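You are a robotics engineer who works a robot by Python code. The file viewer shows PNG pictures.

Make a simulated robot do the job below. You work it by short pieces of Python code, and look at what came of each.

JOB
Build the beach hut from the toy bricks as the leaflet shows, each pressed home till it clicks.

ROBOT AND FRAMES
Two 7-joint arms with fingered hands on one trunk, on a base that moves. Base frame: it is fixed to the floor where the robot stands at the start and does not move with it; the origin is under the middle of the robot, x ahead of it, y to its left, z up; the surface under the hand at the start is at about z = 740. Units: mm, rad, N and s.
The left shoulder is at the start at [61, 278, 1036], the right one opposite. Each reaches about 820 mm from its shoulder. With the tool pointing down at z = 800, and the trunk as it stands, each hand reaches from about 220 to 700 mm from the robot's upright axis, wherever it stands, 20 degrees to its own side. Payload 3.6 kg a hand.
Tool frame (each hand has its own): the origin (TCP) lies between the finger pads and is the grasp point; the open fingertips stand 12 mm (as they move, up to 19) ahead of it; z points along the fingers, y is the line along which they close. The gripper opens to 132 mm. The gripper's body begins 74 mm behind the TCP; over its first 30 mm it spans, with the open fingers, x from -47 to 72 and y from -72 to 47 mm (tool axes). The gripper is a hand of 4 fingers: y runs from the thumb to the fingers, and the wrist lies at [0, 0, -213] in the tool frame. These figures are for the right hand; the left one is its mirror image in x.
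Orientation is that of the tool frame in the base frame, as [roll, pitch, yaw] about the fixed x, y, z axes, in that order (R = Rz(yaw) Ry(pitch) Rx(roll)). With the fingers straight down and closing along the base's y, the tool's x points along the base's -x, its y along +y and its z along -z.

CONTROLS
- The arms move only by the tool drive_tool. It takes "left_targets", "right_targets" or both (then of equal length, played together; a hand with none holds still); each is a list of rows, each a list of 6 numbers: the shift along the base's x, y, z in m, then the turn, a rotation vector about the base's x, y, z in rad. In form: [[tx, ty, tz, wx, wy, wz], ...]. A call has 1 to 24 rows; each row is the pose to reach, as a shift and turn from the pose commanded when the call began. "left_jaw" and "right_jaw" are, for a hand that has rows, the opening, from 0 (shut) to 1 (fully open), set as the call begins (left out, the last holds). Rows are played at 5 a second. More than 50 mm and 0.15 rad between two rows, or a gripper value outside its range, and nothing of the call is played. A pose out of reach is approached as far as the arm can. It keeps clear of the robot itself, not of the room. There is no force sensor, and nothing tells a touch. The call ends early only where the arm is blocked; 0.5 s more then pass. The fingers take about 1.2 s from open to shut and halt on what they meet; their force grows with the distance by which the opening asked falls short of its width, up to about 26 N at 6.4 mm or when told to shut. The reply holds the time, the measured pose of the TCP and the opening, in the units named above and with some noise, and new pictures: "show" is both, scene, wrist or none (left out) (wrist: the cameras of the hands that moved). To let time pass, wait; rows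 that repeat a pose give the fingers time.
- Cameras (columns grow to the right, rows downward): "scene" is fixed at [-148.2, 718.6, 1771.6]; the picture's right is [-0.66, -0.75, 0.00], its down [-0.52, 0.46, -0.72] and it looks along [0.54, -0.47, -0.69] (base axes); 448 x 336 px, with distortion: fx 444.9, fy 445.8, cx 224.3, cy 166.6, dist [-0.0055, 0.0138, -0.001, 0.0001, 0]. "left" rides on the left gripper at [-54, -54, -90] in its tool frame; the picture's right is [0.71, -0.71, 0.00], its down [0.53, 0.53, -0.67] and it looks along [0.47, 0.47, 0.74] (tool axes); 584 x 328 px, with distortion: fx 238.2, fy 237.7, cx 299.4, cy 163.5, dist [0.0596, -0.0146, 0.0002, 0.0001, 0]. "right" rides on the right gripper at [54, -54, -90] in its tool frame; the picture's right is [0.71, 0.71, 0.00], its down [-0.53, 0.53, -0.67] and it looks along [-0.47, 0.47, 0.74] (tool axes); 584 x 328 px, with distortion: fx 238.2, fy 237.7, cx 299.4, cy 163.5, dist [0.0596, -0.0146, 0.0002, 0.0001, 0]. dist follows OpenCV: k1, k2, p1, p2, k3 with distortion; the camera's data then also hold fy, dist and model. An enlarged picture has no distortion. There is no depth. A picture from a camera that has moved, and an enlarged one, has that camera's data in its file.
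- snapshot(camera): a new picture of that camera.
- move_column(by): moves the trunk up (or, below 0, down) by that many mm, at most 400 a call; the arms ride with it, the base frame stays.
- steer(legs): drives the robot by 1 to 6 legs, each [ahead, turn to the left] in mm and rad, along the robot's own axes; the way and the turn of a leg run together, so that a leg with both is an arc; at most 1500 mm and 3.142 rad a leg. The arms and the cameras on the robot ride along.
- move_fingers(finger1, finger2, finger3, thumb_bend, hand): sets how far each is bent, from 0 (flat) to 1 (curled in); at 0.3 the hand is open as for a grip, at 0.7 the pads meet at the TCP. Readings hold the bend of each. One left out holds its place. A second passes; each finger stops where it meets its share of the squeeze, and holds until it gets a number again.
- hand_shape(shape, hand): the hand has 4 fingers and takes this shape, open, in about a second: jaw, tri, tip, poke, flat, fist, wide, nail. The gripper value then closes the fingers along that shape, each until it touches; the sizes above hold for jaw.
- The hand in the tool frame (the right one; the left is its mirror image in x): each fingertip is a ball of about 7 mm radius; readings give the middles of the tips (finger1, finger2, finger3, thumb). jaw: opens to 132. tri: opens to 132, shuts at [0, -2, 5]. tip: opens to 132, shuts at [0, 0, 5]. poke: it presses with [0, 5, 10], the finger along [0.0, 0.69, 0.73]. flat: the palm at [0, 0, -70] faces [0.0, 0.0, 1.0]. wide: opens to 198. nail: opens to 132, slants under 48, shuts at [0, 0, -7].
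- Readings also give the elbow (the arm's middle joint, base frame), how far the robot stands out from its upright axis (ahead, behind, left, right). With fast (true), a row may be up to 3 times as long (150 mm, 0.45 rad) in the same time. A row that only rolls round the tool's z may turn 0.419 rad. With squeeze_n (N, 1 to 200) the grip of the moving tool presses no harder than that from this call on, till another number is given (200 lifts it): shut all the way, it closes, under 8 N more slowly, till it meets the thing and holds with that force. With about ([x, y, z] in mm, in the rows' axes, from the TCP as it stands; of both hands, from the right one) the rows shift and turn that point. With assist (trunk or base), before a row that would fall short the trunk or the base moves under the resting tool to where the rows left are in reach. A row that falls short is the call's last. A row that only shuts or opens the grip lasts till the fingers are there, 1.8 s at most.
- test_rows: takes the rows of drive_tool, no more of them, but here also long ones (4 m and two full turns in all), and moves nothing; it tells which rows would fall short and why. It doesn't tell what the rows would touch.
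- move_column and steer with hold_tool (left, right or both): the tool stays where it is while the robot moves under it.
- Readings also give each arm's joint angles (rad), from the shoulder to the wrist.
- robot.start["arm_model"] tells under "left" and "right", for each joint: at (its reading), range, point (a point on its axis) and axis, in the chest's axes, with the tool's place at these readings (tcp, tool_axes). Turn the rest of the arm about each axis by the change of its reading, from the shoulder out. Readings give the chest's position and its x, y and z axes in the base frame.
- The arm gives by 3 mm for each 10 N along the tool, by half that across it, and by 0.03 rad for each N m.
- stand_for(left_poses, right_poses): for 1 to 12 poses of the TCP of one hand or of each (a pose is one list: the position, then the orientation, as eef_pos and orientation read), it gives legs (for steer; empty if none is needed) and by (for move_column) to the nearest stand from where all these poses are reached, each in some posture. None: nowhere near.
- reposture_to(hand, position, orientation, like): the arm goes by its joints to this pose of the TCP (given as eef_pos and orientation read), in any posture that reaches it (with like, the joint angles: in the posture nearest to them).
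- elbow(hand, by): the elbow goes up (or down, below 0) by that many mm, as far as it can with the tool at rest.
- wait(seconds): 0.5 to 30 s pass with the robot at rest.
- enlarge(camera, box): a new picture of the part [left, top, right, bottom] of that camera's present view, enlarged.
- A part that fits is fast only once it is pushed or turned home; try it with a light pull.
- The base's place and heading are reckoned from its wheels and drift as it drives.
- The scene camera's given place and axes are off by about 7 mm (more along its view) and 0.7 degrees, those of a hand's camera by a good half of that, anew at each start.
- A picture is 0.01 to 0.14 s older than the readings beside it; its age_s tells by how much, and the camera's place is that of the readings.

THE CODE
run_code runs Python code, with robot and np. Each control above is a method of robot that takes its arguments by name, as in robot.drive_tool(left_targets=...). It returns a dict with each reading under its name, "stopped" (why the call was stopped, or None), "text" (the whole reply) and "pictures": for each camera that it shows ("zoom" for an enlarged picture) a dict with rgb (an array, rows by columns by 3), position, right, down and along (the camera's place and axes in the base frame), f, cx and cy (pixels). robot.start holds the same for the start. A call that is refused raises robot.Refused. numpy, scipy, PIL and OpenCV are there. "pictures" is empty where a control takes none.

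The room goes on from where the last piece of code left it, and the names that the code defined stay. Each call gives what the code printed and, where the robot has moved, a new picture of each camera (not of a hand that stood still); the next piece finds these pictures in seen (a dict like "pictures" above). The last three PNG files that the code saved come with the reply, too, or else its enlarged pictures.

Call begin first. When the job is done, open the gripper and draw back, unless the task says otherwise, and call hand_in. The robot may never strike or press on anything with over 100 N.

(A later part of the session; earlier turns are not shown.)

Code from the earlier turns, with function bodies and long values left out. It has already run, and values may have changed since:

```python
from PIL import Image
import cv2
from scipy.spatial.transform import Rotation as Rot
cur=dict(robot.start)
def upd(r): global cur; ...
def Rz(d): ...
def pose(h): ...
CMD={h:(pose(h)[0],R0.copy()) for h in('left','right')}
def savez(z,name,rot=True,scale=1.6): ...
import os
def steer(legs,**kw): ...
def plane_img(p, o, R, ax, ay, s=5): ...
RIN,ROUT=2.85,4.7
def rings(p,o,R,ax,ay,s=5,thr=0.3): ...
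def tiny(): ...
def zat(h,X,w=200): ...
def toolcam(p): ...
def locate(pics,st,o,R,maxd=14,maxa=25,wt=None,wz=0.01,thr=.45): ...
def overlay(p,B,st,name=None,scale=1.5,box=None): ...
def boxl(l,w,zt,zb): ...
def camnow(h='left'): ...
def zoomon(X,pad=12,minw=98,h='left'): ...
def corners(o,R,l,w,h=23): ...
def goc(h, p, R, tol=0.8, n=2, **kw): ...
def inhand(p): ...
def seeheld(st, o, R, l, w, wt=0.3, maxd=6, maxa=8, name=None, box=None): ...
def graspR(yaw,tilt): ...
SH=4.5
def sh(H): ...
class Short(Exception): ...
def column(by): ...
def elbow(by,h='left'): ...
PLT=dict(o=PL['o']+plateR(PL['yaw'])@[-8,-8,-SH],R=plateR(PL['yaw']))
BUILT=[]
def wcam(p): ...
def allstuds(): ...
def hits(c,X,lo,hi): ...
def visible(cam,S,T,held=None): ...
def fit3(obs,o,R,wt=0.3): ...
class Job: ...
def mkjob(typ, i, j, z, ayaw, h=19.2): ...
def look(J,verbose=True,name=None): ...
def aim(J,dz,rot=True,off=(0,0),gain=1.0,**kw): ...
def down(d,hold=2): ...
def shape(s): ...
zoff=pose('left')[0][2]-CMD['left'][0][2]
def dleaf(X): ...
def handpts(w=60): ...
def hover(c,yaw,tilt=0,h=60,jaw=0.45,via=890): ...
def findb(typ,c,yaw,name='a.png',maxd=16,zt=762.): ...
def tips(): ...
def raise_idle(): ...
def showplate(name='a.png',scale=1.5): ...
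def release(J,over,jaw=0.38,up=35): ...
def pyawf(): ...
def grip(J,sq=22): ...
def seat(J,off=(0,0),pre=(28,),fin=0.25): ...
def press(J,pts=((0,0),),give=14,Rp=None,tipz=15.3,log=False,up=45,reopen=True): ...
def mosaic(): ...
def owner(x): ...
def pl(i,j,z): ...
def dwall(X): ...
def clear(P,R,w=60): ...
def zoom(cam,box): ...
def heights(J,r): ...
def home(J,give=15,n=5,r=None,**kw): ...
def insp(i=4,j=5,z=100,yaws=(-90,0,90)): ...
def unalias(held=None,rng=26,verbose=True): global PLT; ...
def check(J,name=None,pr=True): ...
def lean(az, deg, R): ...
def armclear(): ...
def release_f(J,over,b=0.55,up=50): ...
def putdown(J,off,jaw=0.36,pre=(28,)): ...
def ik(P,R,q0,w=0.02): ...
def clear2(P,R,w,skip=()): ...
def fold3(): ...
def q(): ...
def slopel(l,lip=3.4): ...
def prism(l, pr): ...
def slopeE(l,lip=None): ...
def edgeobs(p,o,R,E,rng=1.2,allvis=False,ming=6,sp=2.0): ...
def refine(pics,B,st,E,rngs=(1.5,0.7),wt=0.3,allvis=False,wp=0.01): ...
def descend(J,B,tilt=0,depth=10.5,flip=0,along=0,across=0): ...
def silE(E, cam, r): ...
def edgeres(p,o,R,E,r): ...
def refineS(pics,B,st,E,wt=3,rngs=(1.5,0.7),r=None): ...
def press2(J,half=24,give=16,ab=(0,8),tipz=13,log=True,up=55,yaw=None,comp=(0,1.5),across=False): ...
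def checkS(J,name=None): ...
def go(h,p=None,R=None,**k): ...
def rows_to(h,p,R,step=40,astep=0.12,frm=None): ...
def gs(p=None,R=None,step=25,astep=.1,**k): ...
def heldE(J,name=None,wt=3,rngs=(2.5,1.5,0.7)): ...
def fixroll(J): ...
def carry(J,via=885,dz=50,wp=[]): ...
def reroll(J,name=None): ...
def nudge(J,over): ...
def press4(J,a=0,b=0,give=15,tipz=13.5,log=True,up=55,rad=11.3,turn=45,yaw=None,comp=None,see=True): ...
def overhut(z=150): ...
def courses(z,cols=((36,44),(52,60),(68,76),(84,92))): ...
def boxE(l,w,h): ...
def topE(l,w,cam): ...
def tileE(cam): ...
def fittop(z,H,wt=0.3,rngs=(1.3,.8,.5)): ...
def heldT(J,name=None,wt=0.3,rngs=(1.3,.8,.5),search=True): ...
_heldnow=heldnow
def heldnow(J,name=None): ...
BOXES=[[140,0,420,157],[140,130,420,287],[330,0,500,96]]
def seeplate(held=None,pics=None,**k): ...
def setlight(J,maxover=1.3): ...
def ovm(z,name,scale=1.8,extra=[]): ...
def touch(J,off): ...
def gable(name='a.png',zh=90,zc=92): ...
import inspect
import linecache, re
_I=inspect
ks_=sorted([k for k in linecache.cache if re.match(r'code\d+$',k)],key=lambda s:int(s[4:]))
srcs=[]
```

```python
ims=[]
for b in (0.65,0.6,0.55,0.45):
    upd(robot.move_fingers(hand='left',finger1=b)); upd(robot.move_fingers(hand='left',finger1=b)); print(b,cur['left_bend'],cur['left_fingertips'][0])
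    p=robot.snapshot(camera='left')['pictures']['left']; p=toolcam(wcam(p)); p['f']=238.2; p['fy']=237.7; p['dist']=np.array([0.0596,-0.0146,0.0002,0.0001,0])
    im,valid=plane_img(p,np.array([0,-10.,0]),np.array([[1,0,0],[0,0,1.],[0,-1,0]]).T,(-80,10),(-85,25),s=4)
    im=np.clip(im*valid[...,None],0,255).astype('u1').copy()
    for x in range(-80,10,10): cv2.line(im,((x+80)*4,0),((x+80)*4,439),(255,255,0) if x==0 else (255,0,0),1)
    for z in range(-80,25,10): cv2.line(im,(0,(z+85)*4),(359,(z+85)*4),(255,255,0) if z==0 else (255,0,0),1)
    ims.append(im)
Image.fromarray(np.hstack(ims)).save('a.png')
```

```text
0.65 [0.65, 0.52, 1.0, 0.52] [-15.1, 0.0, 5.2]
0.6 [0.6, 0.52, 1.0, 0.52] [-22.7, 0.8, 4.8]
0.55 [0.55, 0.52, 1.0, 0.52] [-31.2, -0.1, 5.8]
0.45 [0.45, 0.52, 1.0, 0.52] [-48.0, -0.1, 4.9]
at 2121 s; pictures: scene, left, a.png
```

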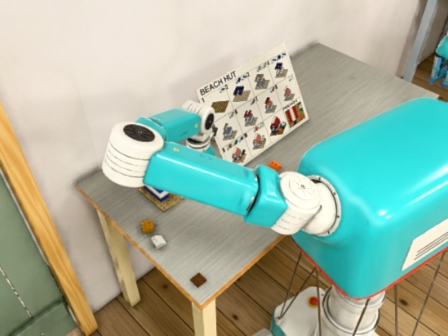

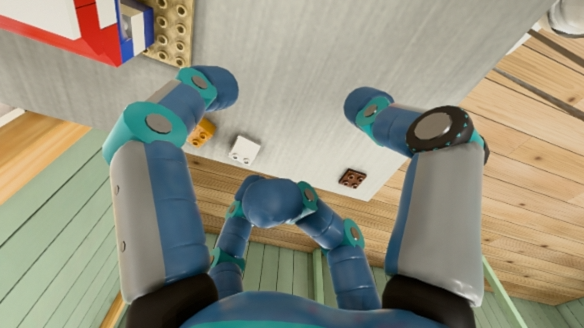

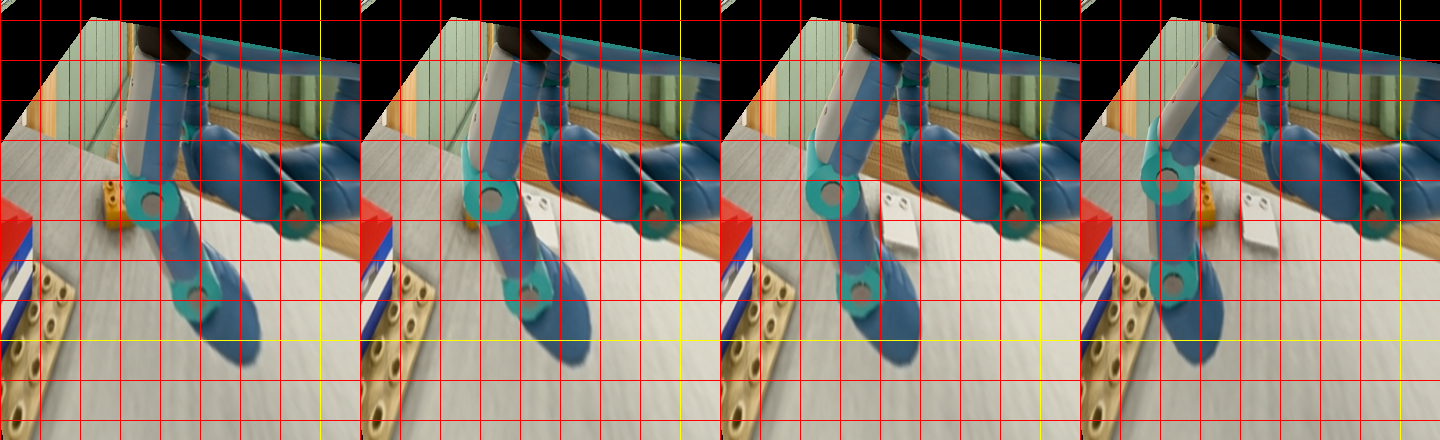

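```python
upd(robot.move_fingers(hand='left',finger1=0.2))
go('left',[450,330,880],graspR(-45,-15),verbose=False); q()
go('left',[400,367,830],graspR(-80,-28),verbose=False,hold=2); q()
savez(zat('left',np.array([370,367,745.]),110),'a.png',scale=1.5)
```

```text
q [1.689, 2.002, -1.995, 2.498, -1.696, 0.894, -1.403] [226.5, 562.3, 1206.9]
q [1.566, 2.145, -2.225, 2.304, -1.164, 0.648, -2.815] [179.4, 566.5, 1201.5]
at 2125 s; pictures: scene, left, a.png
```

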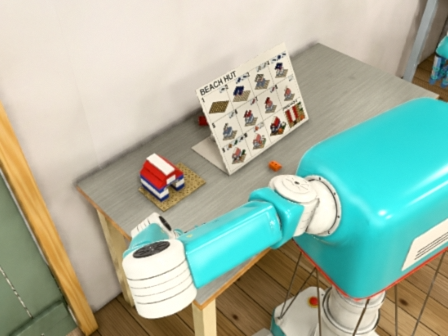

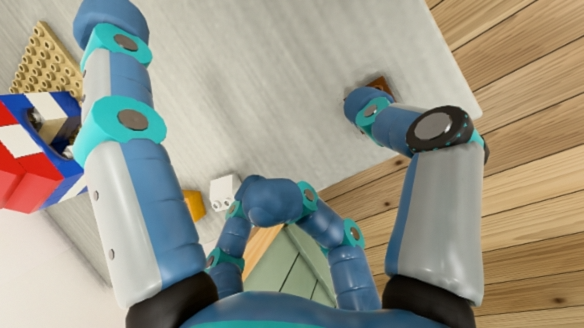

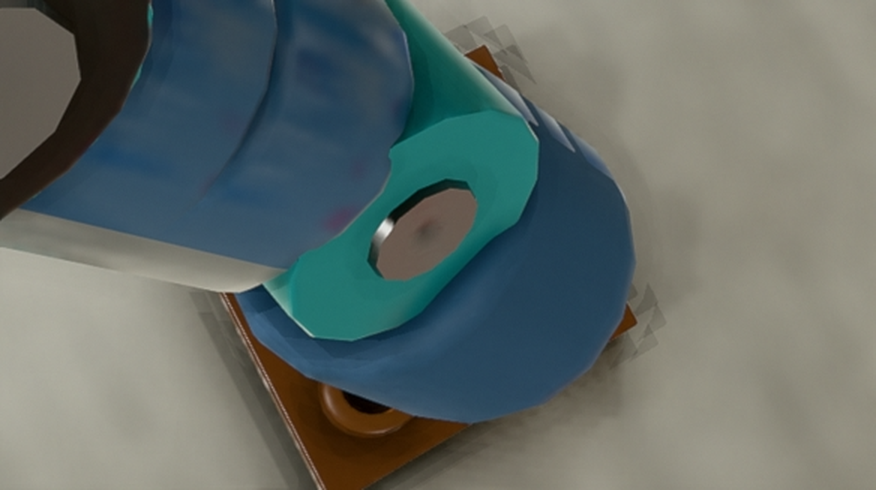

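```python
go('left',[365,367,795],graspR(-60,-15),verbose=False,hold=3); q()
o=np.array([370,367,749.3]); z=wcam(zoomon(corners(o,np.eye(3),70,70),pad=4))
out,uv,im=rings(z,o,np.eye(3),(-35,35),(-35,35),thr=.3); print(out); savez(z,'a.png',scale=1.5)
```

```text
q [1.361, 2.087, -2.187, 2.517, -2.009, 0.572, -1.719] [194.6, 565.4, 1205.4]
[[  2.75 -13.32   0.33]
 [ -9.41  -8.62   0.81]
 [  6.64  -8.24   0.68]
 [ -9.84   7.35   0.79]
 [  6.26   7.69   0.68]]
at 2127 s; pictures: scene, left, a.png
```

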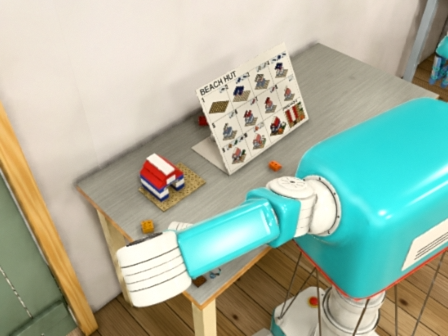

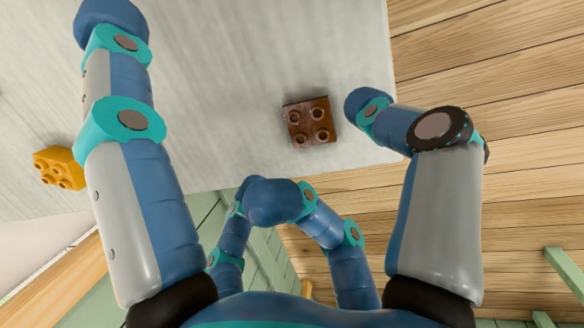

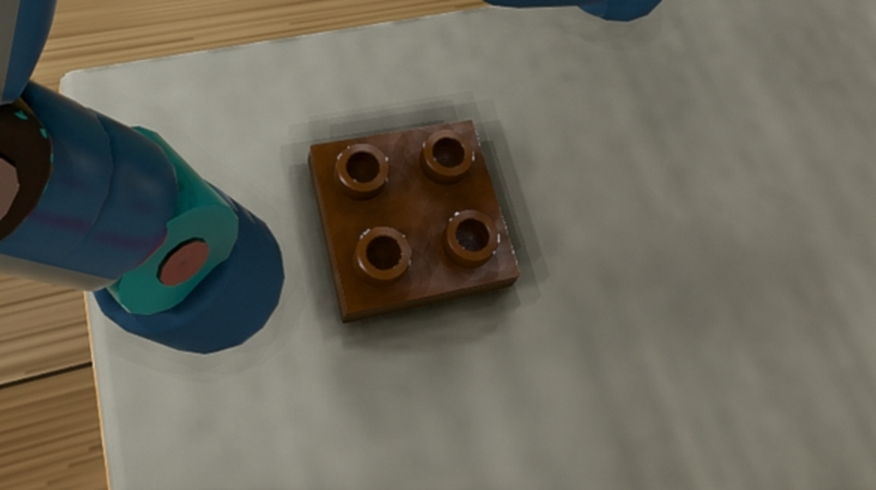

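```python
B=findb('2x2',(368.4,366.5),1.4,zt=749.3,name=None); tiny()
for yw in (1.4,-88.6,91.4):
    for zz_ in (750,800):
        rows=rows_to('left',[368,366.5,zz_],graspR(yw,-28),step=100,astep=0.3); t=robot.test_rows(left_targets=rows)['text']; print(yw,zz_,t[:400])
```

```text
2x2 [368.36 366.54 749.4 ] yaw 1.5 n 4 0.03
1.4 750 left hand would fall short: row 1, 2, 3, 4 (row 1: joint 3, 4 at its end (1 is at the shoulder); short by 2.0 mm and 0.07 rad; another posture of the arm reaches the last pose; with assist the robot looks for a place from which the rows are in reach)
left fingertips at the last pose, as now bent (base frame): [[440.0, 369.0, 788.0], [368.0, 403.0, 745.0], [363.0, 367.0, 792.0], [370.0, 331.0, 745.
1.4 800 left hand would fall short: row 1, 2, 3, 4 (row 1: joint 3, 4 at its end (1 is at the shoulder); short by 2.0 mm and 0.14 rad; the last pose is in reach with the trunk moved by 50.0 mm; with assist the robot looks for a place from which the rows are in reach)
left fingertips at the last pose, as now bent (base frame): [[440.0, 369.0, 838.0], [368.0, 403.0, 795.0], [363.0, 367.0, 842.0], [370.0, 33
-88.6 750 left hand would fall short: row 2 (row 2: joint 7 at its end (1 is at the shoulder); short by 4.0 mm and 0.052 rad; another posture of the arm reaches the last pose; with assist the robot looks for a place from which the rows are in reach)
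left fingertips at the last pose, as now bent (base frame): [[369.0, 294.0, 788.0], [403.0, 365.0, 745.0], [367.0, 370.0, 792.0], [331.0, 364.0, 745.0]]
-88.6 800 every row is in reach
left fingertips at the last pose, as now bent (base frame): [[369.0, 294.0, 838.0], [403.0, 365.0, 795.0], [367.0, 370.0, 842.0], [331.0, 364.0, 795.0]]
91.4 750 left hand would fall short: row 1, 2, 3, 4, 5, 6, 7, 8, 9 (row 1: joint 3, 4 at its end (1 is at the shoulder); short by 3.0 mm and 0.157 rad; another posture of the arm reaches the last pose; with assist the robot looks for a place from which the rows are in reach)
left fingertips at the last pose, as now bent (base frame): [[365.0, 440.0, 788.0], [331.0, 368.0, 745.0], [367.0, 363.0, 792.0], [40
91.4 800 left hand would fall short: row 1, 2, 3, 4, 5, 6, 7, 8, 9 (row 1: joint 3, 4 at its end (1 is at the shoulder); short by 2.0 mm and 0.192 rad; the last pose is in reach with the trunk moved by 50.0 mm; with assist the robot looks for a place from which the rows are in reach)
left fingertips at the last pose, as now bent (base frame): [[365.0, 440.0, 838.0], [331.0, 368.0, 795.0], [367.0, 363.0, 84
at 2127 s; pictures: scene, a.png
```

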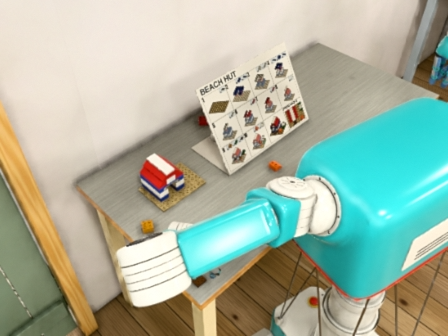

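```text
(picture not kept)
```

```python
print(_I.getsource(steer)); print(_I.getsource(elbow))
go('left',[470,350,880],graspR(-30,-20),verbose=False); q()
steer([[-90,0]]); q(); print(CMD['left'][0],pose('left')[0])
elbow(-70); q()
```

```text
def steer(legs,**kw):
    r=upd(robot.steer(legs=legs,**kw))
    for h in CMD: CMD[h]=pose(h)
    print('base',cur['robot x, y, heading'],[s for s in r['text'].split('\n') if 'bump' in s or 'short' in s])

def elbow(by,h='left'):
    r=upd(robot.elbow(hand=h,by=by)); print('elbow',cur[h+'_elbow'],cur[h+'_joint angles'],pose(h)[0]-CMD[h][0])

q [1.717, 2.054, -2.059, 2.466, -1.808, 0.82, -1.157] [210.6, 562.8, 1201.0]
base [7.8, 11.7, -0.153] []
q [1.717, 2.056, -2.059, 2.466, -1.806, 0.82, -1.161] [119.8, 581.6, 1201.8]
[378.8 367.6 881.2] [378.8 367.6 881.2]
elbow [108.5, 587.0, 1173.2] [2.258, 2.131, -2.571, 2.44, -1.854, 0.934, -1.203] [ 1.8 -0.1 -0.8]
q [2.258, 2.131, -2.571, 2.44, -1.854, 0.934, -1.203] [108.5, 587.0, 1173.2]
at 2131 s; pictures: scene, right, left
```

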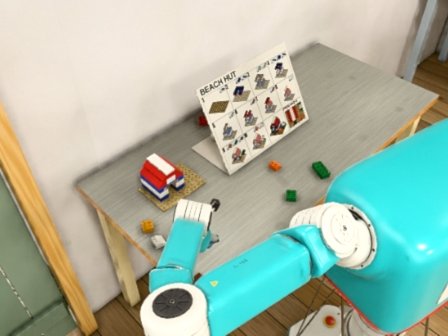

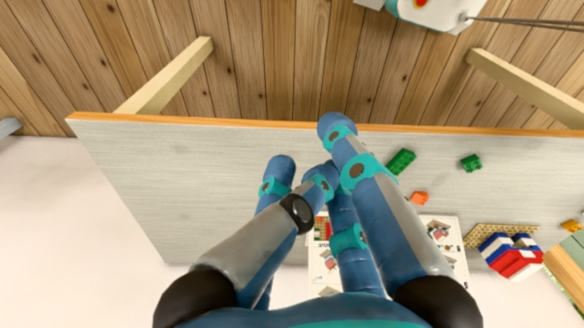

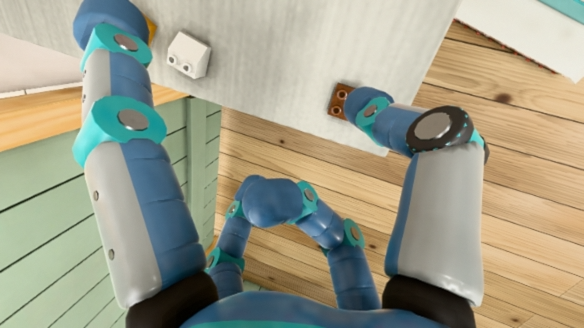

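```python
def wrap(b=0.87):
    fold3()
    for i in range(4):
        upd(robot.move_fingers(hand='left',finger1=b))
        if cur['left_bend'][0]>b-0.03: break
    tips()
J=mkjob('2x2',3,0,0,0,h=6.4); Jb=J
Rl=graspR(pyawf(),-28)
go('left',pl(4,1,70)-PLT['R'][:,1]*45,Rl,verbose=False,hold=2); q()
unalias(); seeplate(); print(PLT['o'],pyawf(),PLT['n'],PLT['rms'])
wrap()
go('left',pl(4,1,40)-PLT['R'][:,1]*20,Rl,verbose=False,hold=2); q()
seeplate(); print(PLT['o'],pyawf(),PLT['n'],PLT['rms']); print(BOXES)
showplate()
```

```text
q [1.593, 1.058, -1.953, 1.787, -2.115, 0.84, 0.024] [375.7, 423.6, 1169.3]
plate shift [ 8.08 22.3 ] votes 13 next 13
[642.36 290.62 744.56] 4.096405056206633 13 0.04784979291598708
w 28.0 [0.85, 0.52, 1.0, 0.52] [[10.7, 0.7, -15.1], [-0.4, 35.9, 5.0], [-16.6, 0.2, -38.9], [0.3, -35.7, 4.9]]
q [1.527, 0.934, -1.936, 1.52, -2.018, 0.754, -0.122] [389.1, 395.9, 1141.5]
[642.46 292.02 744.4 ] 4.06102250469068 18 0.08911801770400266
[[140, 0, 420, 157], [140, 130, 420, 287], [330, 0, 500, 96]]
at 2139 s; pictures: scene, left, a.png
```

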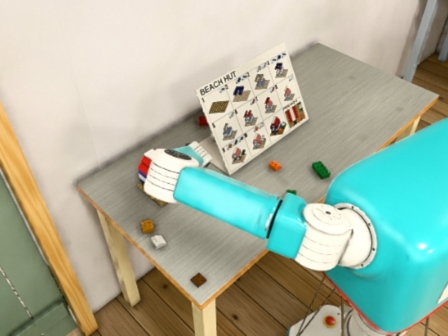

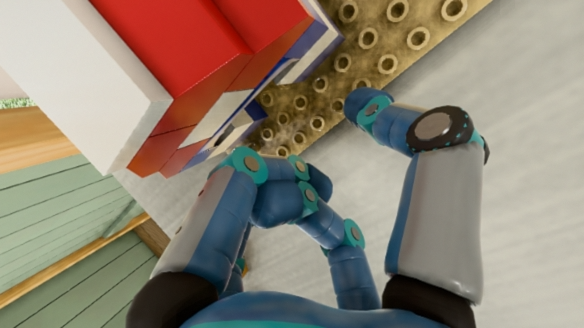

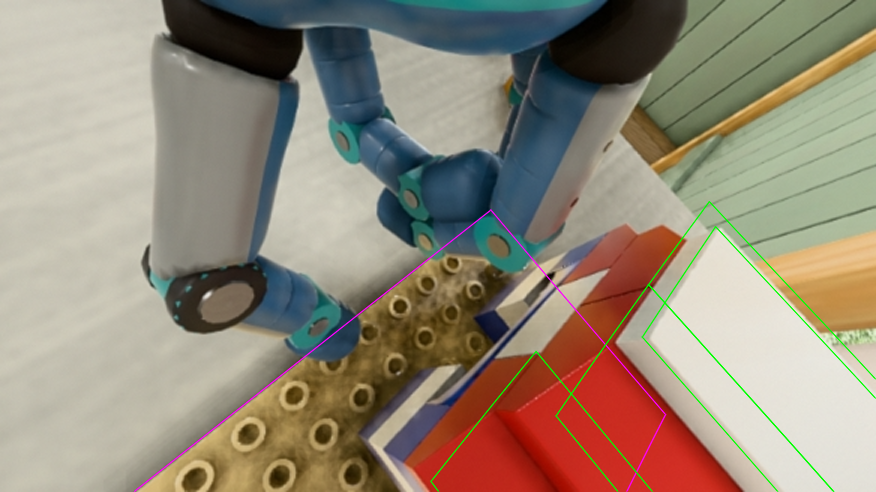

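```python
print(RIN,ROUT)
go('left',pl(4,1,70)-PLT['R'][:,1]*50,verbose=False)
gs([385,362,790],graspR(1.5,-28),hold=3); q()
B=findb('2x2',(388,361),1.5,zt=749.3,maxd=16)
```

```text
2.85 4.7
q [1.286, 1.677, -2.068, 2.477, -2.826, 0.892, 0.255] [227.2, 562.7, 1177.0]
2x2 [384.22 367.4  748.06] yaw 1.4 n 2 0.00
at 2144 s; pictures: scene, left, a.png
```

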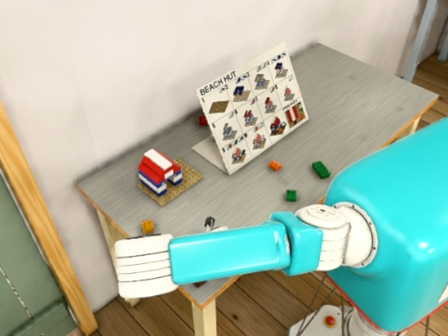

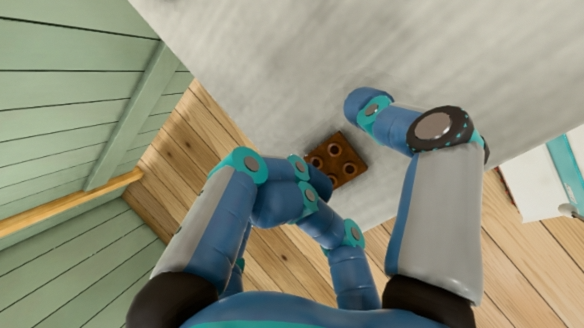

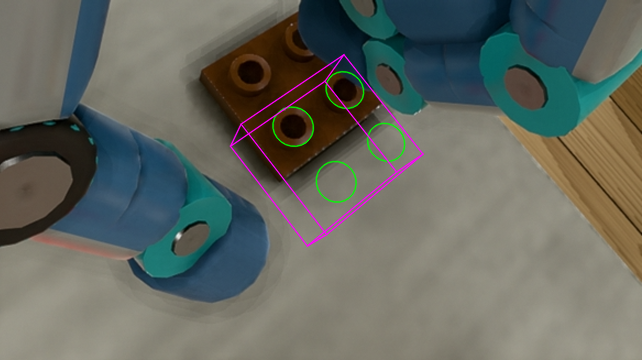

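```python
FB=np.array([0,0.2,0.3,0.45,0.55,0.6,0.65,0.7,0.8,0.87,1.0])
FJ=np.array([[70,-47,87,-29,100,-13],[66,-43,77,-19,84,0],[63,-41,70,-14,74,5],[58,-37,57,-9,48,5],[52,-33.5,44.5,-7.6,31,5],[47,-32,37,-6.5,23,5],[41.3,-30.8,29.7,-6.5,15,5],[35,-30,21,-6,7,5],[25,-31,9,-8,-6.5,-6],[17,-33,2,-11,-11.5,-18],[8,-33,-12,-22,-17,-39]],float)
FD=np.array([[-1,0],[0,1],[1,0],[0,-1]],float)
def handmodel(bends):
    L=[]
    for k,b in enumerate(bends):
        j=np.array([np.interp(b,FB,FJ[:,c]) for c in range(6)]).reshape(3,2); ch=np.vstack([[35,-75],j])
        for a_,b_ in zip(ch[:-1],ch[1:]):
            for t in np.linspace(0,1,5):
                r_,z_=a_+(b_-a_)*t; L.append((*(FD[k]*r_),z_,9.0 if z_<-25 else 8.0,k))
    for a_ in np.arange(0,360,15):
        for z_ in(-80,-100,-130,-170): L.append((39*np.cos(np.radians(a_)),39*np.sin(np.radians(a_)),z_,8,4))
    L+=[(0,0,-92,20,4),(-54,-54,-97,26,5)]
    return np.array(L)
def dhut(X,skip=()):
    Y=(X-PLT['o'])@PLT['R']; d=np.full(len(X),1e3)
    for n,b in enumerate(BUILT):
        if n in skip: continue
        lo=np.array([b['i']*16,b['j']*16,b['z']]); hi=np.array([(b['i']+b['ni'])*16,(b['j']+b['nj'])*16,b['z']+b['h']+(SH if b['typ'][0] not in 'ts' else 0)])
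        dd=np.linalg.norm(np.maximum(0,np.maximum(lo-Y,Y-hi)),axis=1)
        if b['typ']=='s6':
            u=np.abs(Y[:,0]-64); u0=max(abs(lo[0]-64),abs(hi[0]-64))-16
            dd=np.maximum(dd,((u-u0)*12.5+(Y[:,2]-hi[2])*16)/np.hypot(12.5,16))
        d=np.minimum(d,dd)
    return d
def bendsnow():
    T=np.array(cur['left_fingertips']); b=list(cur['left_bend'])
    for k in range(4):
        r_=T[k,:2]@FD[k]
        if T[k,2]>-3 or r_>40: b[k]=float(np.interp(-r_,-FJ[:9,4],FB[:9]))
    return b
def hclear(P,R,bends=None,skip=(),table=False):
    M=handmodel(bendsnow() if bends is None else bends); X=P+M[:,:3]@R.T; d=dhut(X,skip)-M[:,3]; k=d.argmin()
    dl=np.array([min(dleaf(x),dwall(x)) for x in X])-M[:,3]; kl=dl.argmin(); N=['f1','f2','f3','th','palm','cam']
    return (round(float(d[k]),1),N[int(M[k,4])]),(round(float(dl[kl]),1),N[int(M[kl,4])])
def pathclear(P,R,bends=None,n=25,skip=()):
    p0,Rr=CMD['left']; w=Rot.from_matrix(R@Rr.T).as_rotvec(); L=[hclear(p0+(np.array(P)-p0)*t,Rot.from_rotvec(w*t).as_matrix()@Rr,bends,skip) for t in np.linspace(0,1,n)]
    return min(l[0] for l in L),min(l[1] for l in L)
def gsafe(P,R=None,m=6,**k):
    R=CMD['left'][1] if R is None else R; c=pathclear(P,R)
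    assert c[0][0]>m and c[1][0]>m,c
    gs(P,R,**k); return c
print(bendsnow())
for th in (22,25,28,32):
    Rg=graspR(pyawf(),-th); print(th,hclear(pl(4,1,11)-Rg@[0,0,5],Rg,[0.87,.6,1,.6]))
Rg=graspR(1.4,-28); Pg=np.array([368.3,367,746.])-Rg@[0,0,5]
upd(robot.move_fingers(hand='left',finger2=0.54,thumb_bend=0.54)); tips()
go('left',Pg+[0,0,12],Rg,step=12,hold=3,verbose=False); q(); print(pose('left')[0]-CMD['left'][0])
P,Rt=pose('left'); o=np.array([368.3,367,749.4]); z=wcam(zoomon(corners(o,Rz(1.4),32,32,11),pad=10))
overlay(z,dict(o=o,R=Rz(1.4)),J.st,'a.png',scale=1.8,box=boxl(31.8,31.8,-SH,-SH-6.4));
```

```text
[0.85, 0.5211764705882354, 1.0, 0.5223529411764706]
22 ((3.8, 'palm'), (96.8, 'cam'))
25 ((7.6, 'f1'), (96.8, 'cam'))
28 ((8.0, 'f2'), (97.1, 'cam'))
32 ((8.0, 'f2'), (97.7, 'cam'))
w 25.8 [0.85, 0.54, 1.0, 0.54] [[10.7, 0.7, -15.1], [-0.2, 33.0, 5.1], [-16.6, 0.2, -38.9], [0.9, -33.5, 5.3]]
q [0.691, 1.681, -1.499, 2.482, -2.861, 0.939, 0.175] [199.4, 574.6, 1134.0]
[ 0.25 -0.94 -1.91]
at 2146 s; pictures: scene, left, a.png
```

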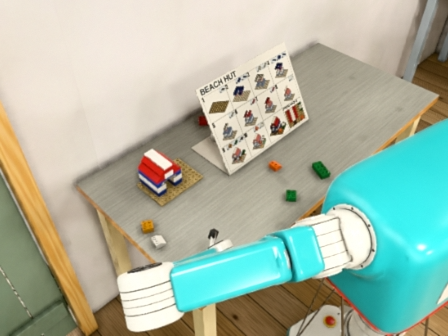

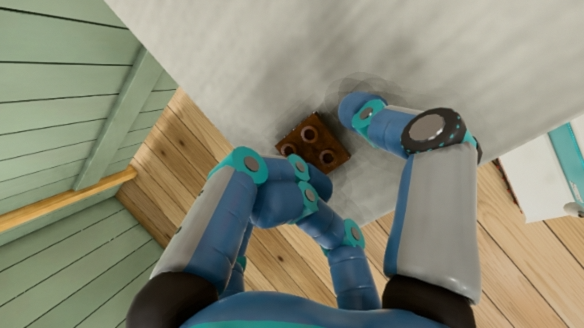

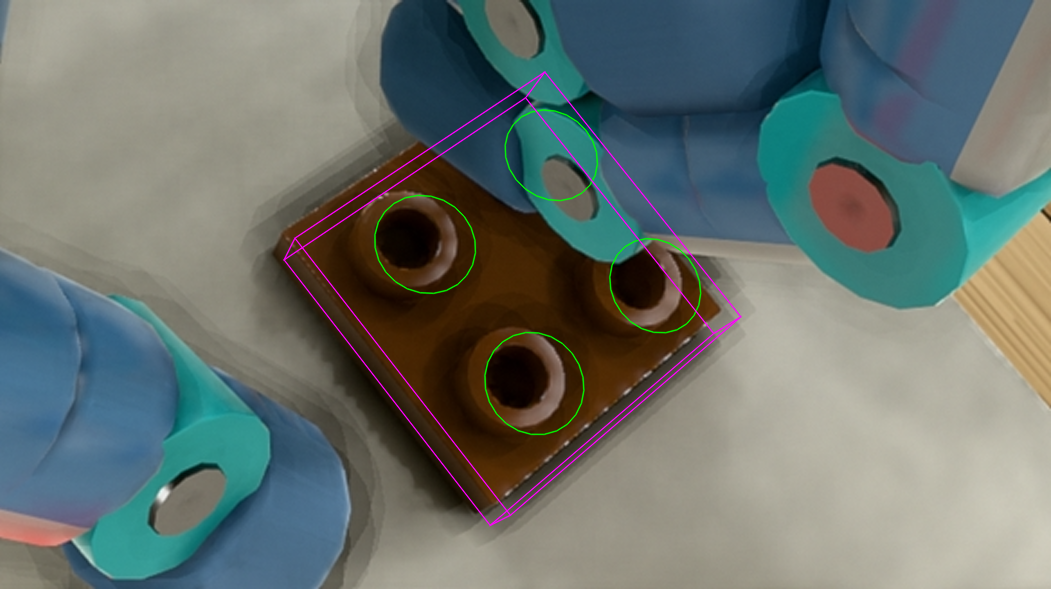

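```python
_edgeobs0=globals().get('_edgeobs0',edgeobs); EFILT=[None]
def edgeobs(p,o,R,E,*a,**k):
    out=_edgeobs0(p,o,R,E,*a,**k)
    if EFILT[0] is None: return out
    im=cv2.GaussianBlur(p['rgb'].astype('f4'),(0,0),1.5); kk=p['f']/np.linalg.norm(o-p['position']); res_=[]
    for X,uv,nn,ei in out:
        c=[im[int(np.clip(round(uv[1]+s*nn[1]*kk),0,327)),int(np.clip(round(uv[0]+s*nn[0]*kk),0,583))] for s in(-0.9,0.9)]
        if EFILT[0](*c): res_.append((X,uv,nn,ei))
    return res_
def brownf(c1,c2):
    br=lambda c:c[0]>1.38*c[1] and c[0]>1.9*c[2]; bl_=lambda c:c[2]>c[0]*1.05
    return (br(c1)!=br(c2)) and not bl_(c1) and not bl_(c2)
def brownE():
    h=15.8; up=np.array([0,0,1.]); A=lambda *v:np.array(v,float)
    return [(A(h,-h,-4.6),A(h,h,-4.6),up,-up),(A(-h,-h,-4.6),A(-h,h,-4.6),up,-up),(A(-h,h,-4.6),A(h,h,-4.6),up,-up),(A(-h,-h,-10.8),A(h,-h,-10.8),up,-up)]
def heldB(J,name=None,wt=0.5,maxd=5):
    P,Rt=pose('left'); z=toolcam(zoomon(corners(J.H['o'],J.H['R'],32,32,11)@Rt.T+P,pad=6))
    B=locate([z],J.st,J.H['o'],J.H['R'],maxd,6,wt=30,wz=0.03,thr=.45)
    if B is None or B['n']<2: savez(z,'a.png',scale=1.5); raise Exception('brown not seen')
    EFILT[0]=brownf
    try: F=refine([z],B,J.st,brownE(),rngs=(1.5,.8,.5),wt=wt,wp=0.003)
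    finally: EFILT[0]=None
    J.H=F; J.z=z
    if name: overlay(z,F,J.st,name,scale=1.6,box=boxl(31.7,31.7,-SH,-SH-6.4))
    return F
def heldnow(J,name=None):
    if J.typ=='2x2' and J.h<7: return heldB(J,name)
    return _heldnow(J,name)
P,Rt=pose('left'); J.H=dict(o=Rt.T@(o-P),R=Rt.T@Rz(1.4))
for i in range(3):
    H=heldnow(J,'a.png'); P,Rt=pose('left'); print(P+Rt@H['o'],np.degrees(Rot.from_matrix(Rt@H['R']).as_rotvec()),H['n'],H['ne'],'%.2f'%H['rms'],H['by'])
```

```text
[366.88 366.29 748.43] [-0.13 -0.77  1.62] 3 27 0.04 {0: (14, 0.01), 1: (8, -0.01), 2: (2, 0.02), 3: (13, 0.31)}
[366.87 366.32 748.16] [-1.96 -0.64  1.47] 3 27 0.04 {0: (14, 0.0), 1: (8, -0.03), 2: (3, -0.26), 3: (7, 0.02)}
[366.89 366.31 748.24] [-1.56 -0.77  1.4 ] 3 27 0.03 {0: (14, 0.01), 1: (8, -0.02), 2: (1, 0.37), 3: (8, -0.09)}
at 2146 s; pictures: a.png
```

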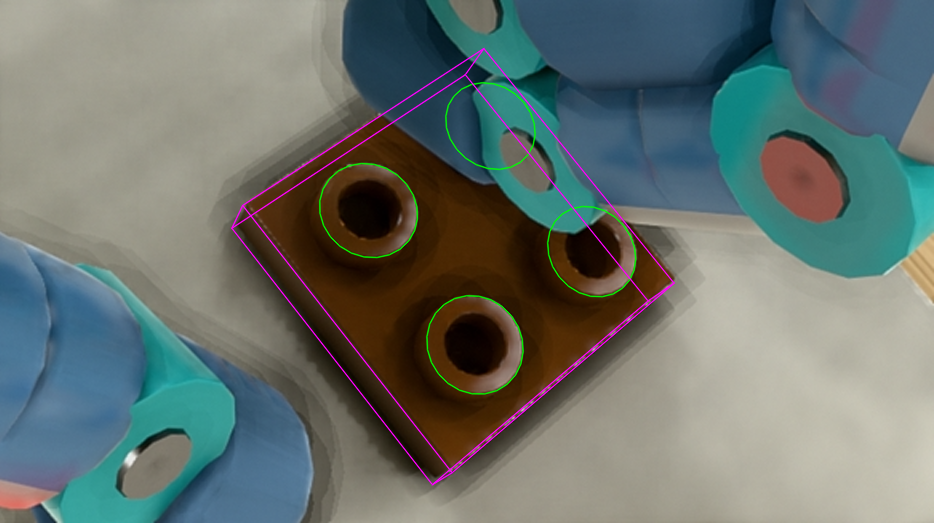

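```python
def ballc():
    P,Rt=pose('left'); T=np.array(cur['left_fingertips']); return P+Rt@((T[1]+T[3])/2), P+Rt@T[1], P+Rt@T[3]
upd(robot.drive_tool(left_targets=[[0]*6],squeeze_n=12)); tips()
ob=np.array([366.9,366.3,748.3])
P,Rt=pose('left'); bc=P+Rt@[0,0,5.]
go('left',CMD['left'][0]+np.r_[ob[:2]-bc[:2],748.5-bc[2]],hold=3,verbose=False,step=5)
for i in range(8):
    P,Rt=pose('left'); J.H=dict(o=Rt.T@(ob-P),R=Rt.T@Rz(1.4)); H=heldnow(J,wt_ if False else None); ob=P+Rt@H['o']; bc=P+Rt@[0,0,5.]
    if i==0: zoff=P[2]-CMD['left'][0][2]
    g=P[2]-CMD['left'][0][2]-zoff
    print('ball-piece',bc-ob,'give %.1f'%g,'n',H['n'],H['ne'],'ob',ob,'tips z',ballc()[1][2].round(1),ballc()[2][2].round(1))
    if g>0.9: break
    go('left',CMD['left'][0]+np.r_[(ob-bc)[:2]*.6,-1.0],hold=2,verbose=False)
heldnow(J,'a.png');
```

```text
w 25.8 [0.85, 0.54, 1.0, 0.54] [[10.7, 0.7, -15.1], [-0.2, 33.0, 5.1], [-16.6, 0.2, -38.9], [0.9, -33.5, 5.3]]
ball-piece [0.17 0.73 0.29] give 0.0 n 3 25 ob [368.36 366.82 748.39] tips z 748.6 748.1
ball-piece [-0.12 -0.05 -0.25] give 1.3 n 3 23 ob [369.57 367.2  749.24] tips z 749.3 748.3
at 2149 s; pictures: scene, left, a.png
```

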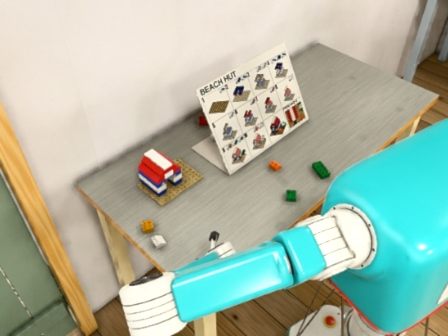

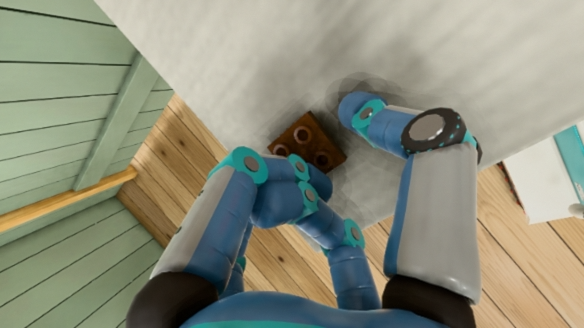

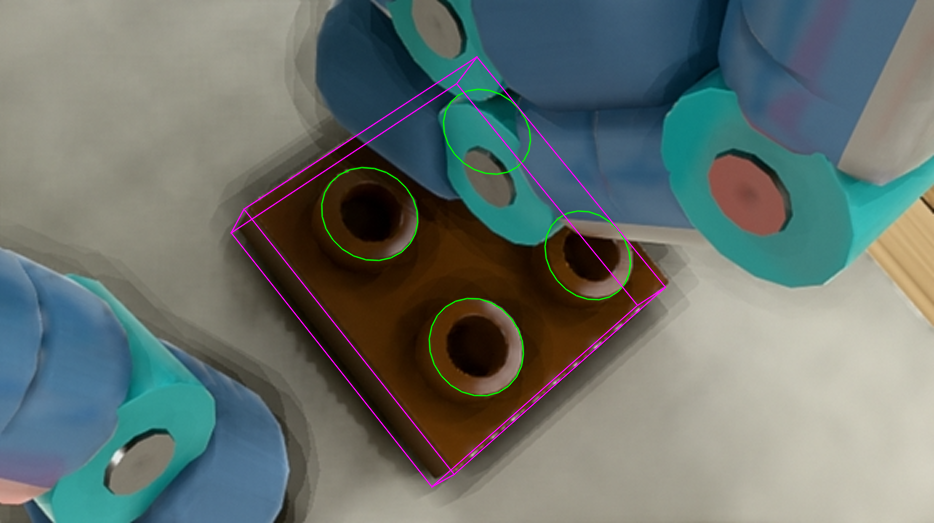

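```python
for i in range(6):
    go('left',CMD['left'][0]+[0,0,-1.0],hold=3,verbose=False)
    P,Rt=pose('left'); J.H['R']=Rt.T@Rz(1.4); J.H['o']=J.H['o']+Rt.T@[0,0,.7]; H=heldnow(J); ob=P+Rt@H['o']; bc=P+Rt@[0,0,5.]; g=P[2]-CMD['left'][0][2]-zoff
    print('ball-piece',bc-ob,'give %.1f'%g,'n',H['n'],H['ne'],'ob',ob,np.array(cur['left_fingertips'])[[1,3]].ravel())
    if (bc-ob)[2]<-3.6 or g>3: break
heldnow(J,'a.png');
```

```text
ball-piece [-0.08 -0.06  0.12] give 2.2 n 3 23 ob [369.64 367.32 748.77] [ -0.1  33.7   4.7   0.9 -33.5   5.3]
ball-piece [-0.03  0.77 -0.66] give 3.3 n 3 20 ob [368.28 367.09 749.64] [  0.   32.4   4.6   0.1 -31.1   5.5]
at 2151 s; pictures: scene, a.png
```

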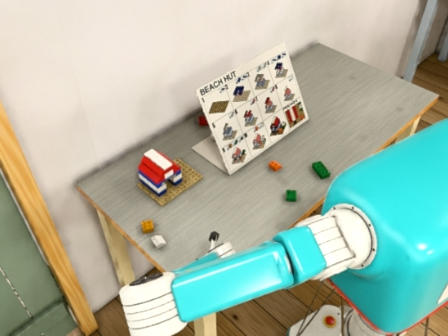

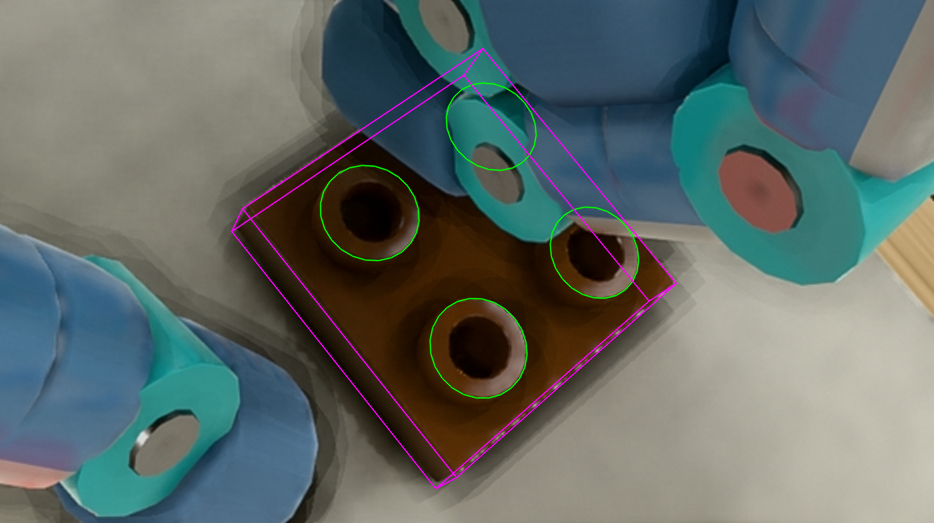

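```python
go('left',CMD['left'][0]+[0,0,2.6],hold=2,verbose=False); print('give',pose('left')[0][2]-CMD['left'][0][2]-zoff)
upd(robot.move_fingers(hand='left',finger2=0.58,thumb_bend=0.58)); tips()
upd(robot.move_fingers(hand='left',finger2=0.60,thumb_bend=0.60)); tips()
upd(robot.move_fingers(hand='left',finger2=0.625,thumb_bend=0.625)); tips()
def rep(name=None):
    H=heldnow(J,name); P,Rt=pose('left'); print('piece-ball',Rt@(H['o']-[0,0,5]),'rot',np.degrees(Rot.from_matrix(Rt@H['R']).as_rotvec()),'ob',P+Rt@H['o'],H['n'],H['ne'],H['by'])
rep('a.png')
go('left',CMD['left'][0]+[0,0,4],hold=3,verbose=False,step=2); tips(); rep('b.png')
```

```text
give 1.2999999999999545
w 21.3 [0.85, 0.58, 1.0, 0.56] [[10.7, 0.7, -15.1], [-0.1, 27.2, 4.4], [-16.6, 0.2, -38.9], [-0.5, -28.8, 5.3]]
w 17.8 [0.85, 0.61, 1.0, 0.6] [[10.7, 0.7, -15.1], [0.2, 22.5, 4.9], [-16.6, 0.2, -38.9], [-0.1, -23.6, 5.7]]
w 14.0 [0.85, 0.62, 1.0, 0.63] [[10.7, 0.7, -15.1], [0.1, 19.8, 4.7], [-16.6, 0.2, -38.9], [-0.4, -17.4, 5.4]]
piece-ball [ 0.17  0.73 -1.21] rot [-0.48 -0.28  1.92] ob [368.81 366.66 749.07] 3 21 {0: (14, 0.01), 1: (6, -0.02), 2: (1, 0.02)}
w 12.0 [0.85, 0.62, 1.0, 0.62] [[10.7, 0.7, -15.1], [0.1, 19.8, 4.7], [-16.6, 0.2, -38.9], [0.7, -17.0, 2.6]]
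piece-ball [ 0.71  0.73 -4.82] rot [-0.3  -0.27  1.89] ob [368.85 367.17 749.26] 3 22 {0: (14, -0.02), 1: (7, -0.01), 2: (1, 0.0), 3: (1, 0.26)}
at 2156 s; pictures: scene, left, a.png, b.png
```

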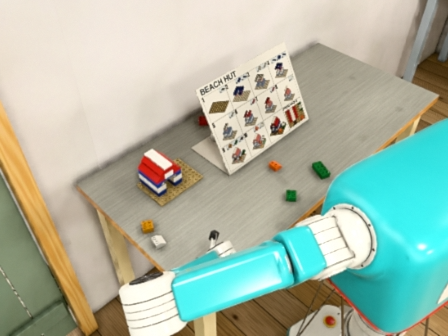

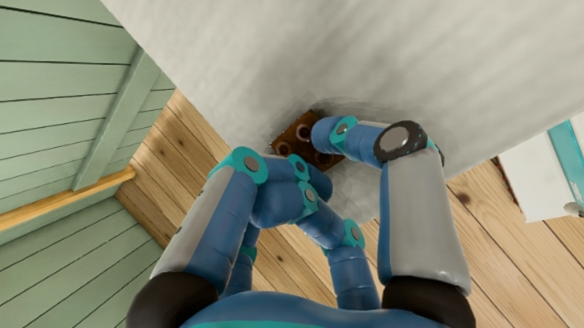

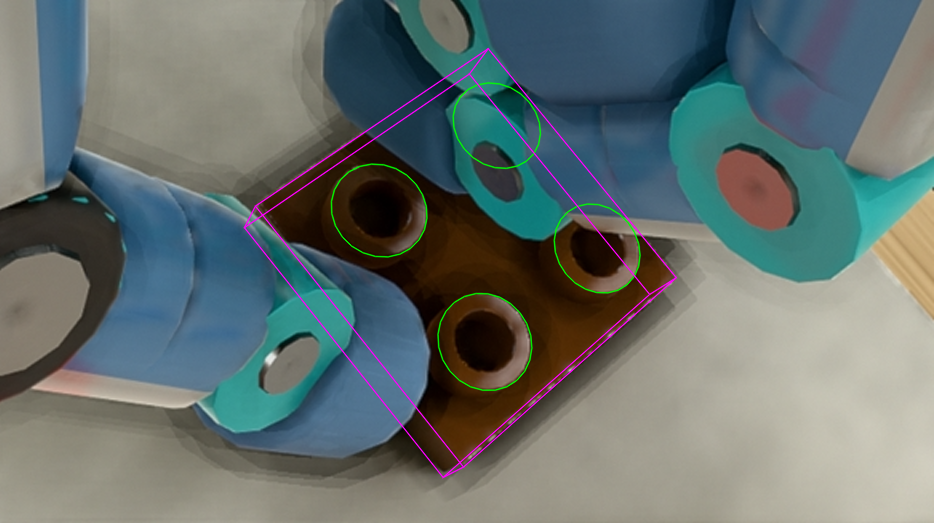

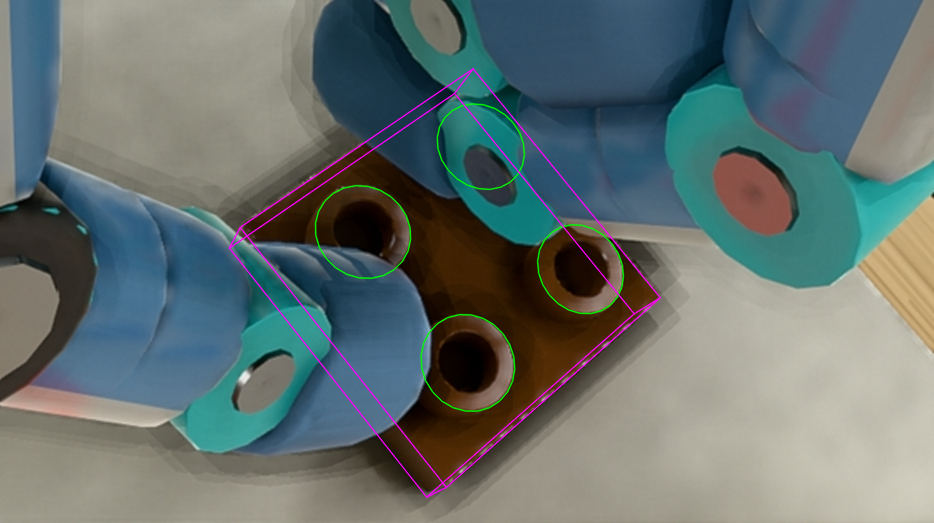

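```python
upd(robot.move_fingers(hand='left',finger2=0.55,thumb_bend=0.55)); tips()
go('left',CMD['left'][0]+[0,0,3],hold=3,verbose=False); zoff=pose('left')[0][2]-CMD['left'][0][2]; print('zoff',zoff); q()
ob=np.array([368.8,367,749.2])
for i in range(9):
    go('left',CMD['left'][0]+[0,0,-2.0],hold=3,verbose=False)
    P,Rt=pose('left'); J.H=dict(o=Rt.T@(ob-P),R=Rt.T@Rz(1.8)); H=heldnow(J); o2=P+Rt@H['o']; bc=P+Rt@[0,0,5.]; g=P[2]-CMD['left'][0][2]-zoff
    print('ball-piece',bc-o2,'give %.1f'%g,'bz %.1f'%bc[2],np.array(cur['left_fingertips']).ravel(),np.degrees(Rot.from_matrix(Rt@CMD['left'][1].T).as_rotvec()))
    if g>4.5: break
heldnow(J,'a.png'); q()
savez(zat('scene',ob,90),'b.png')
```

```text
w 23.9 [0.85, 0.55, 1.0, 0.55] [[10.7, 0.7, -15.1], [1.1, 31.0, 5.3], [-16.6, 0.2, -38.9], [-0.3, -31.4, 4.6]]
zoff -1.4357103167528749
q [0.478, 1.667, -1.267, 2.48, -2.834, 0.956, 0.117] [187.2, 580.4, 1121.9]
ball-piece [-0.74 -0.23  5.5 ] give -0.2 bz 753.4 [ 10.7   0.7 -15.1   1.1  31.    5.3 -16.6   0.2 -38.9   0.2 -31.7   4.3] [-0.34  0.09  0.  ]
ball-piece [-0.24 -0.28  2.98] give -0.2 bz 751.4 [ 10.7   0.7 -15.1   1.1  31.    5.3 -16.6   0.2 -38.9   0.2 -31.7   4.3] [-0.29  0.09  0.09]
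ball-piece [-0.   -0.2   1.02] give 1.1 bz 750.7 [ 10.7   0.7 -15.1   1.1  31.    5.3 -16.6   0.2 -38.9   0.2 -31.7   4.3] [-0.29  0.09  0.09]
ball-piece [-0.37 -0.16  0.12] give 1.3 bz 748.9 [ 10.7   0.7 -15.1   0.   32.7   4.6 -16.6   0.2 -38.9   0.2 -31.7   4.3] [-0.13 -0.08 -0.  ]
ball-piece [-0.27  0.51 -0.49] give 3.1 bz 748.7 [ 10.7   0.7 -15.1   0.6  31.    5.5 -16.6   0.2 -38.9  -0.5 -29.9   4.2] [ 0.13  0.04 -0.04]
ball-piece [-0.18  0.47 -0.67] give 4.9 bz 748.5 [ 10.7   0.7 -15.1   0.6  31.    5.5 -16.6   0.2 -38.9  -0.3 -30.6   5.1] [ 0.19 -0.3   0.05]
q [0.463, 1.644, -1.271, 2.459, -2.862, 0.962, 0.12] [186.1, 583.2, 1115.6]
Traceback (most recent call last):
  File "code174", line 10, in <module>
    savez(zat('scene',ob,90),'b.png')
          ~~~^^^^^^^^^^^^^^^
  File "code24", line 4, in zat
    v=snap(h); c=pj(fix(v,h),np.array(X,float)); hh=w*328/584
                    ~~~^^^^^
  File "code22", line 5, in fix
    d=DELTA[h] if d is None else d
      ~~~~~^^^
KeyError: 'scene'
at 2164 s; pictures: scene, left, a.png
```

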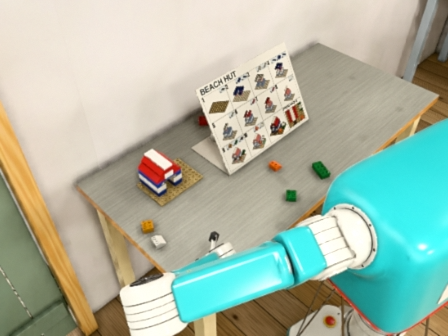

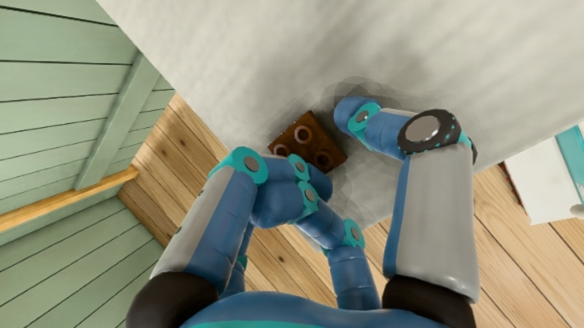

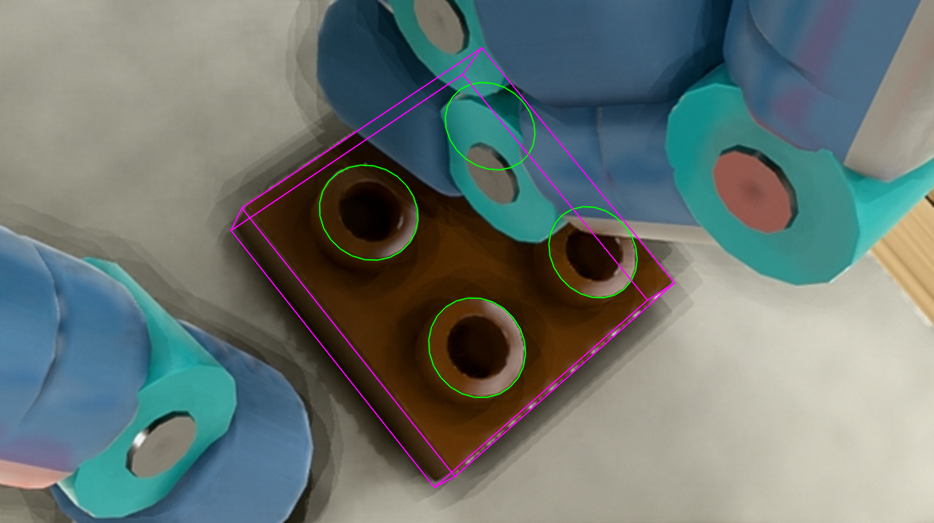

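```python
go('left',CMD['left'][0]+[0,0,8],hold=1,verbose=False,step=4); go('left',CMD['left'][0]+[15,0,45],verbose=False)
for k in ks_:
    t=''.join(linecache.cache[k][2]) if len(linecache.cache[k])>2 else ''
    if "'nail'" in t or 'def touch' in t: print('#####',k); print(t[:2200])
upd(robot.move_fingers(hand='left',finger1=0.5)); upd(robot.move_fingers(hand='left',finger1=0.1))
go('left',[368,367,800],graspR(1.8,0),verbose=False,hold=1); shape('nail'); go('left',jaw=0.33,hold=2,verbose=False); tips(); q()
```

```text
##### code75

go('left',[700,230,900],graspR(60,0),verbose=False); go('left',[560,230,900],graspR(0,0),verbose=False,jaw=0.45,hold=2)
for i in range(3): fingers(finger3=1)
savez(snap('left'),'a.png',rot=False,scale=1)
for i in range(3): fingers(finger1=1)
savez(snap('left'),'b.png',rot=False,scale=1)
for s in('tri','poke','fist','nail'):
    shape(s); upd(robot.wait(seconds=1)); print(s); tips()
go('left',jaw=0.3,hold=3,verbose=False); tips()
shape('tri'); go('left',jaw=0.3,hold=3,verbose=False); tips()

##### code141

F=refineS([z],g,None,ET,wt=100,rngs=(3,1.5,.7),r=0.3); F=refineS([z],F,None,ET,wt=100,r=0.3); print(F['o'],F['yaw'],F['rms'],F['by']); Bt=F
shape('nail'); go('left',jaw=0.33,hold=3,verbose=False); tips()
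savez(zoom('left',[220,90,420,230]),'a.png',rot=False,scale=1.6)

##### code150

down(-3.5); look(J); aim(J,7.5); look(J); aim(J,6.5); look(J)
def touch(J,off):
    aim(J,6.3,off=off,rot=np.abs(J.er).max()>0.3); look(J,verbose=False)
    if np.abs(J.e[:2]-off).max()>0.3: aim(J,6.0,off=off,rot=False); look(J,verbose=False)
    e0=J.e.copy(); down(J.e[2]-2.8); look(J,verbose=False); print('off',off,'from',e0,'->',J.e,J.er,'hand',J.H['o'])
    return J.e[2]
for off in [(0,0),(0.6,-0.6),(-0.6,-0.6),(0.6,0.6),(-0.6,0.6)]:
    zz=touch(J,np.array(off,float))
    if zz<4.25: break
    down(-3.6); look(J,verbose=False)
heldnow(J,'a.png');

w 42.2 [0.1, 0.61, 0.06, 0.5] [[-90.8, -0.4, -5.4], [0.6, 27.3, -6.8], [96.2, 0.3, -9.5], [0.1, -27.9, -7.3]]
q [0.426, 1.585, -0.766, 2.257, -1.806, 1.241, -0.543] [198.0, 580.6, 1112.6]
at 2174 s; pictures: scene, left
```

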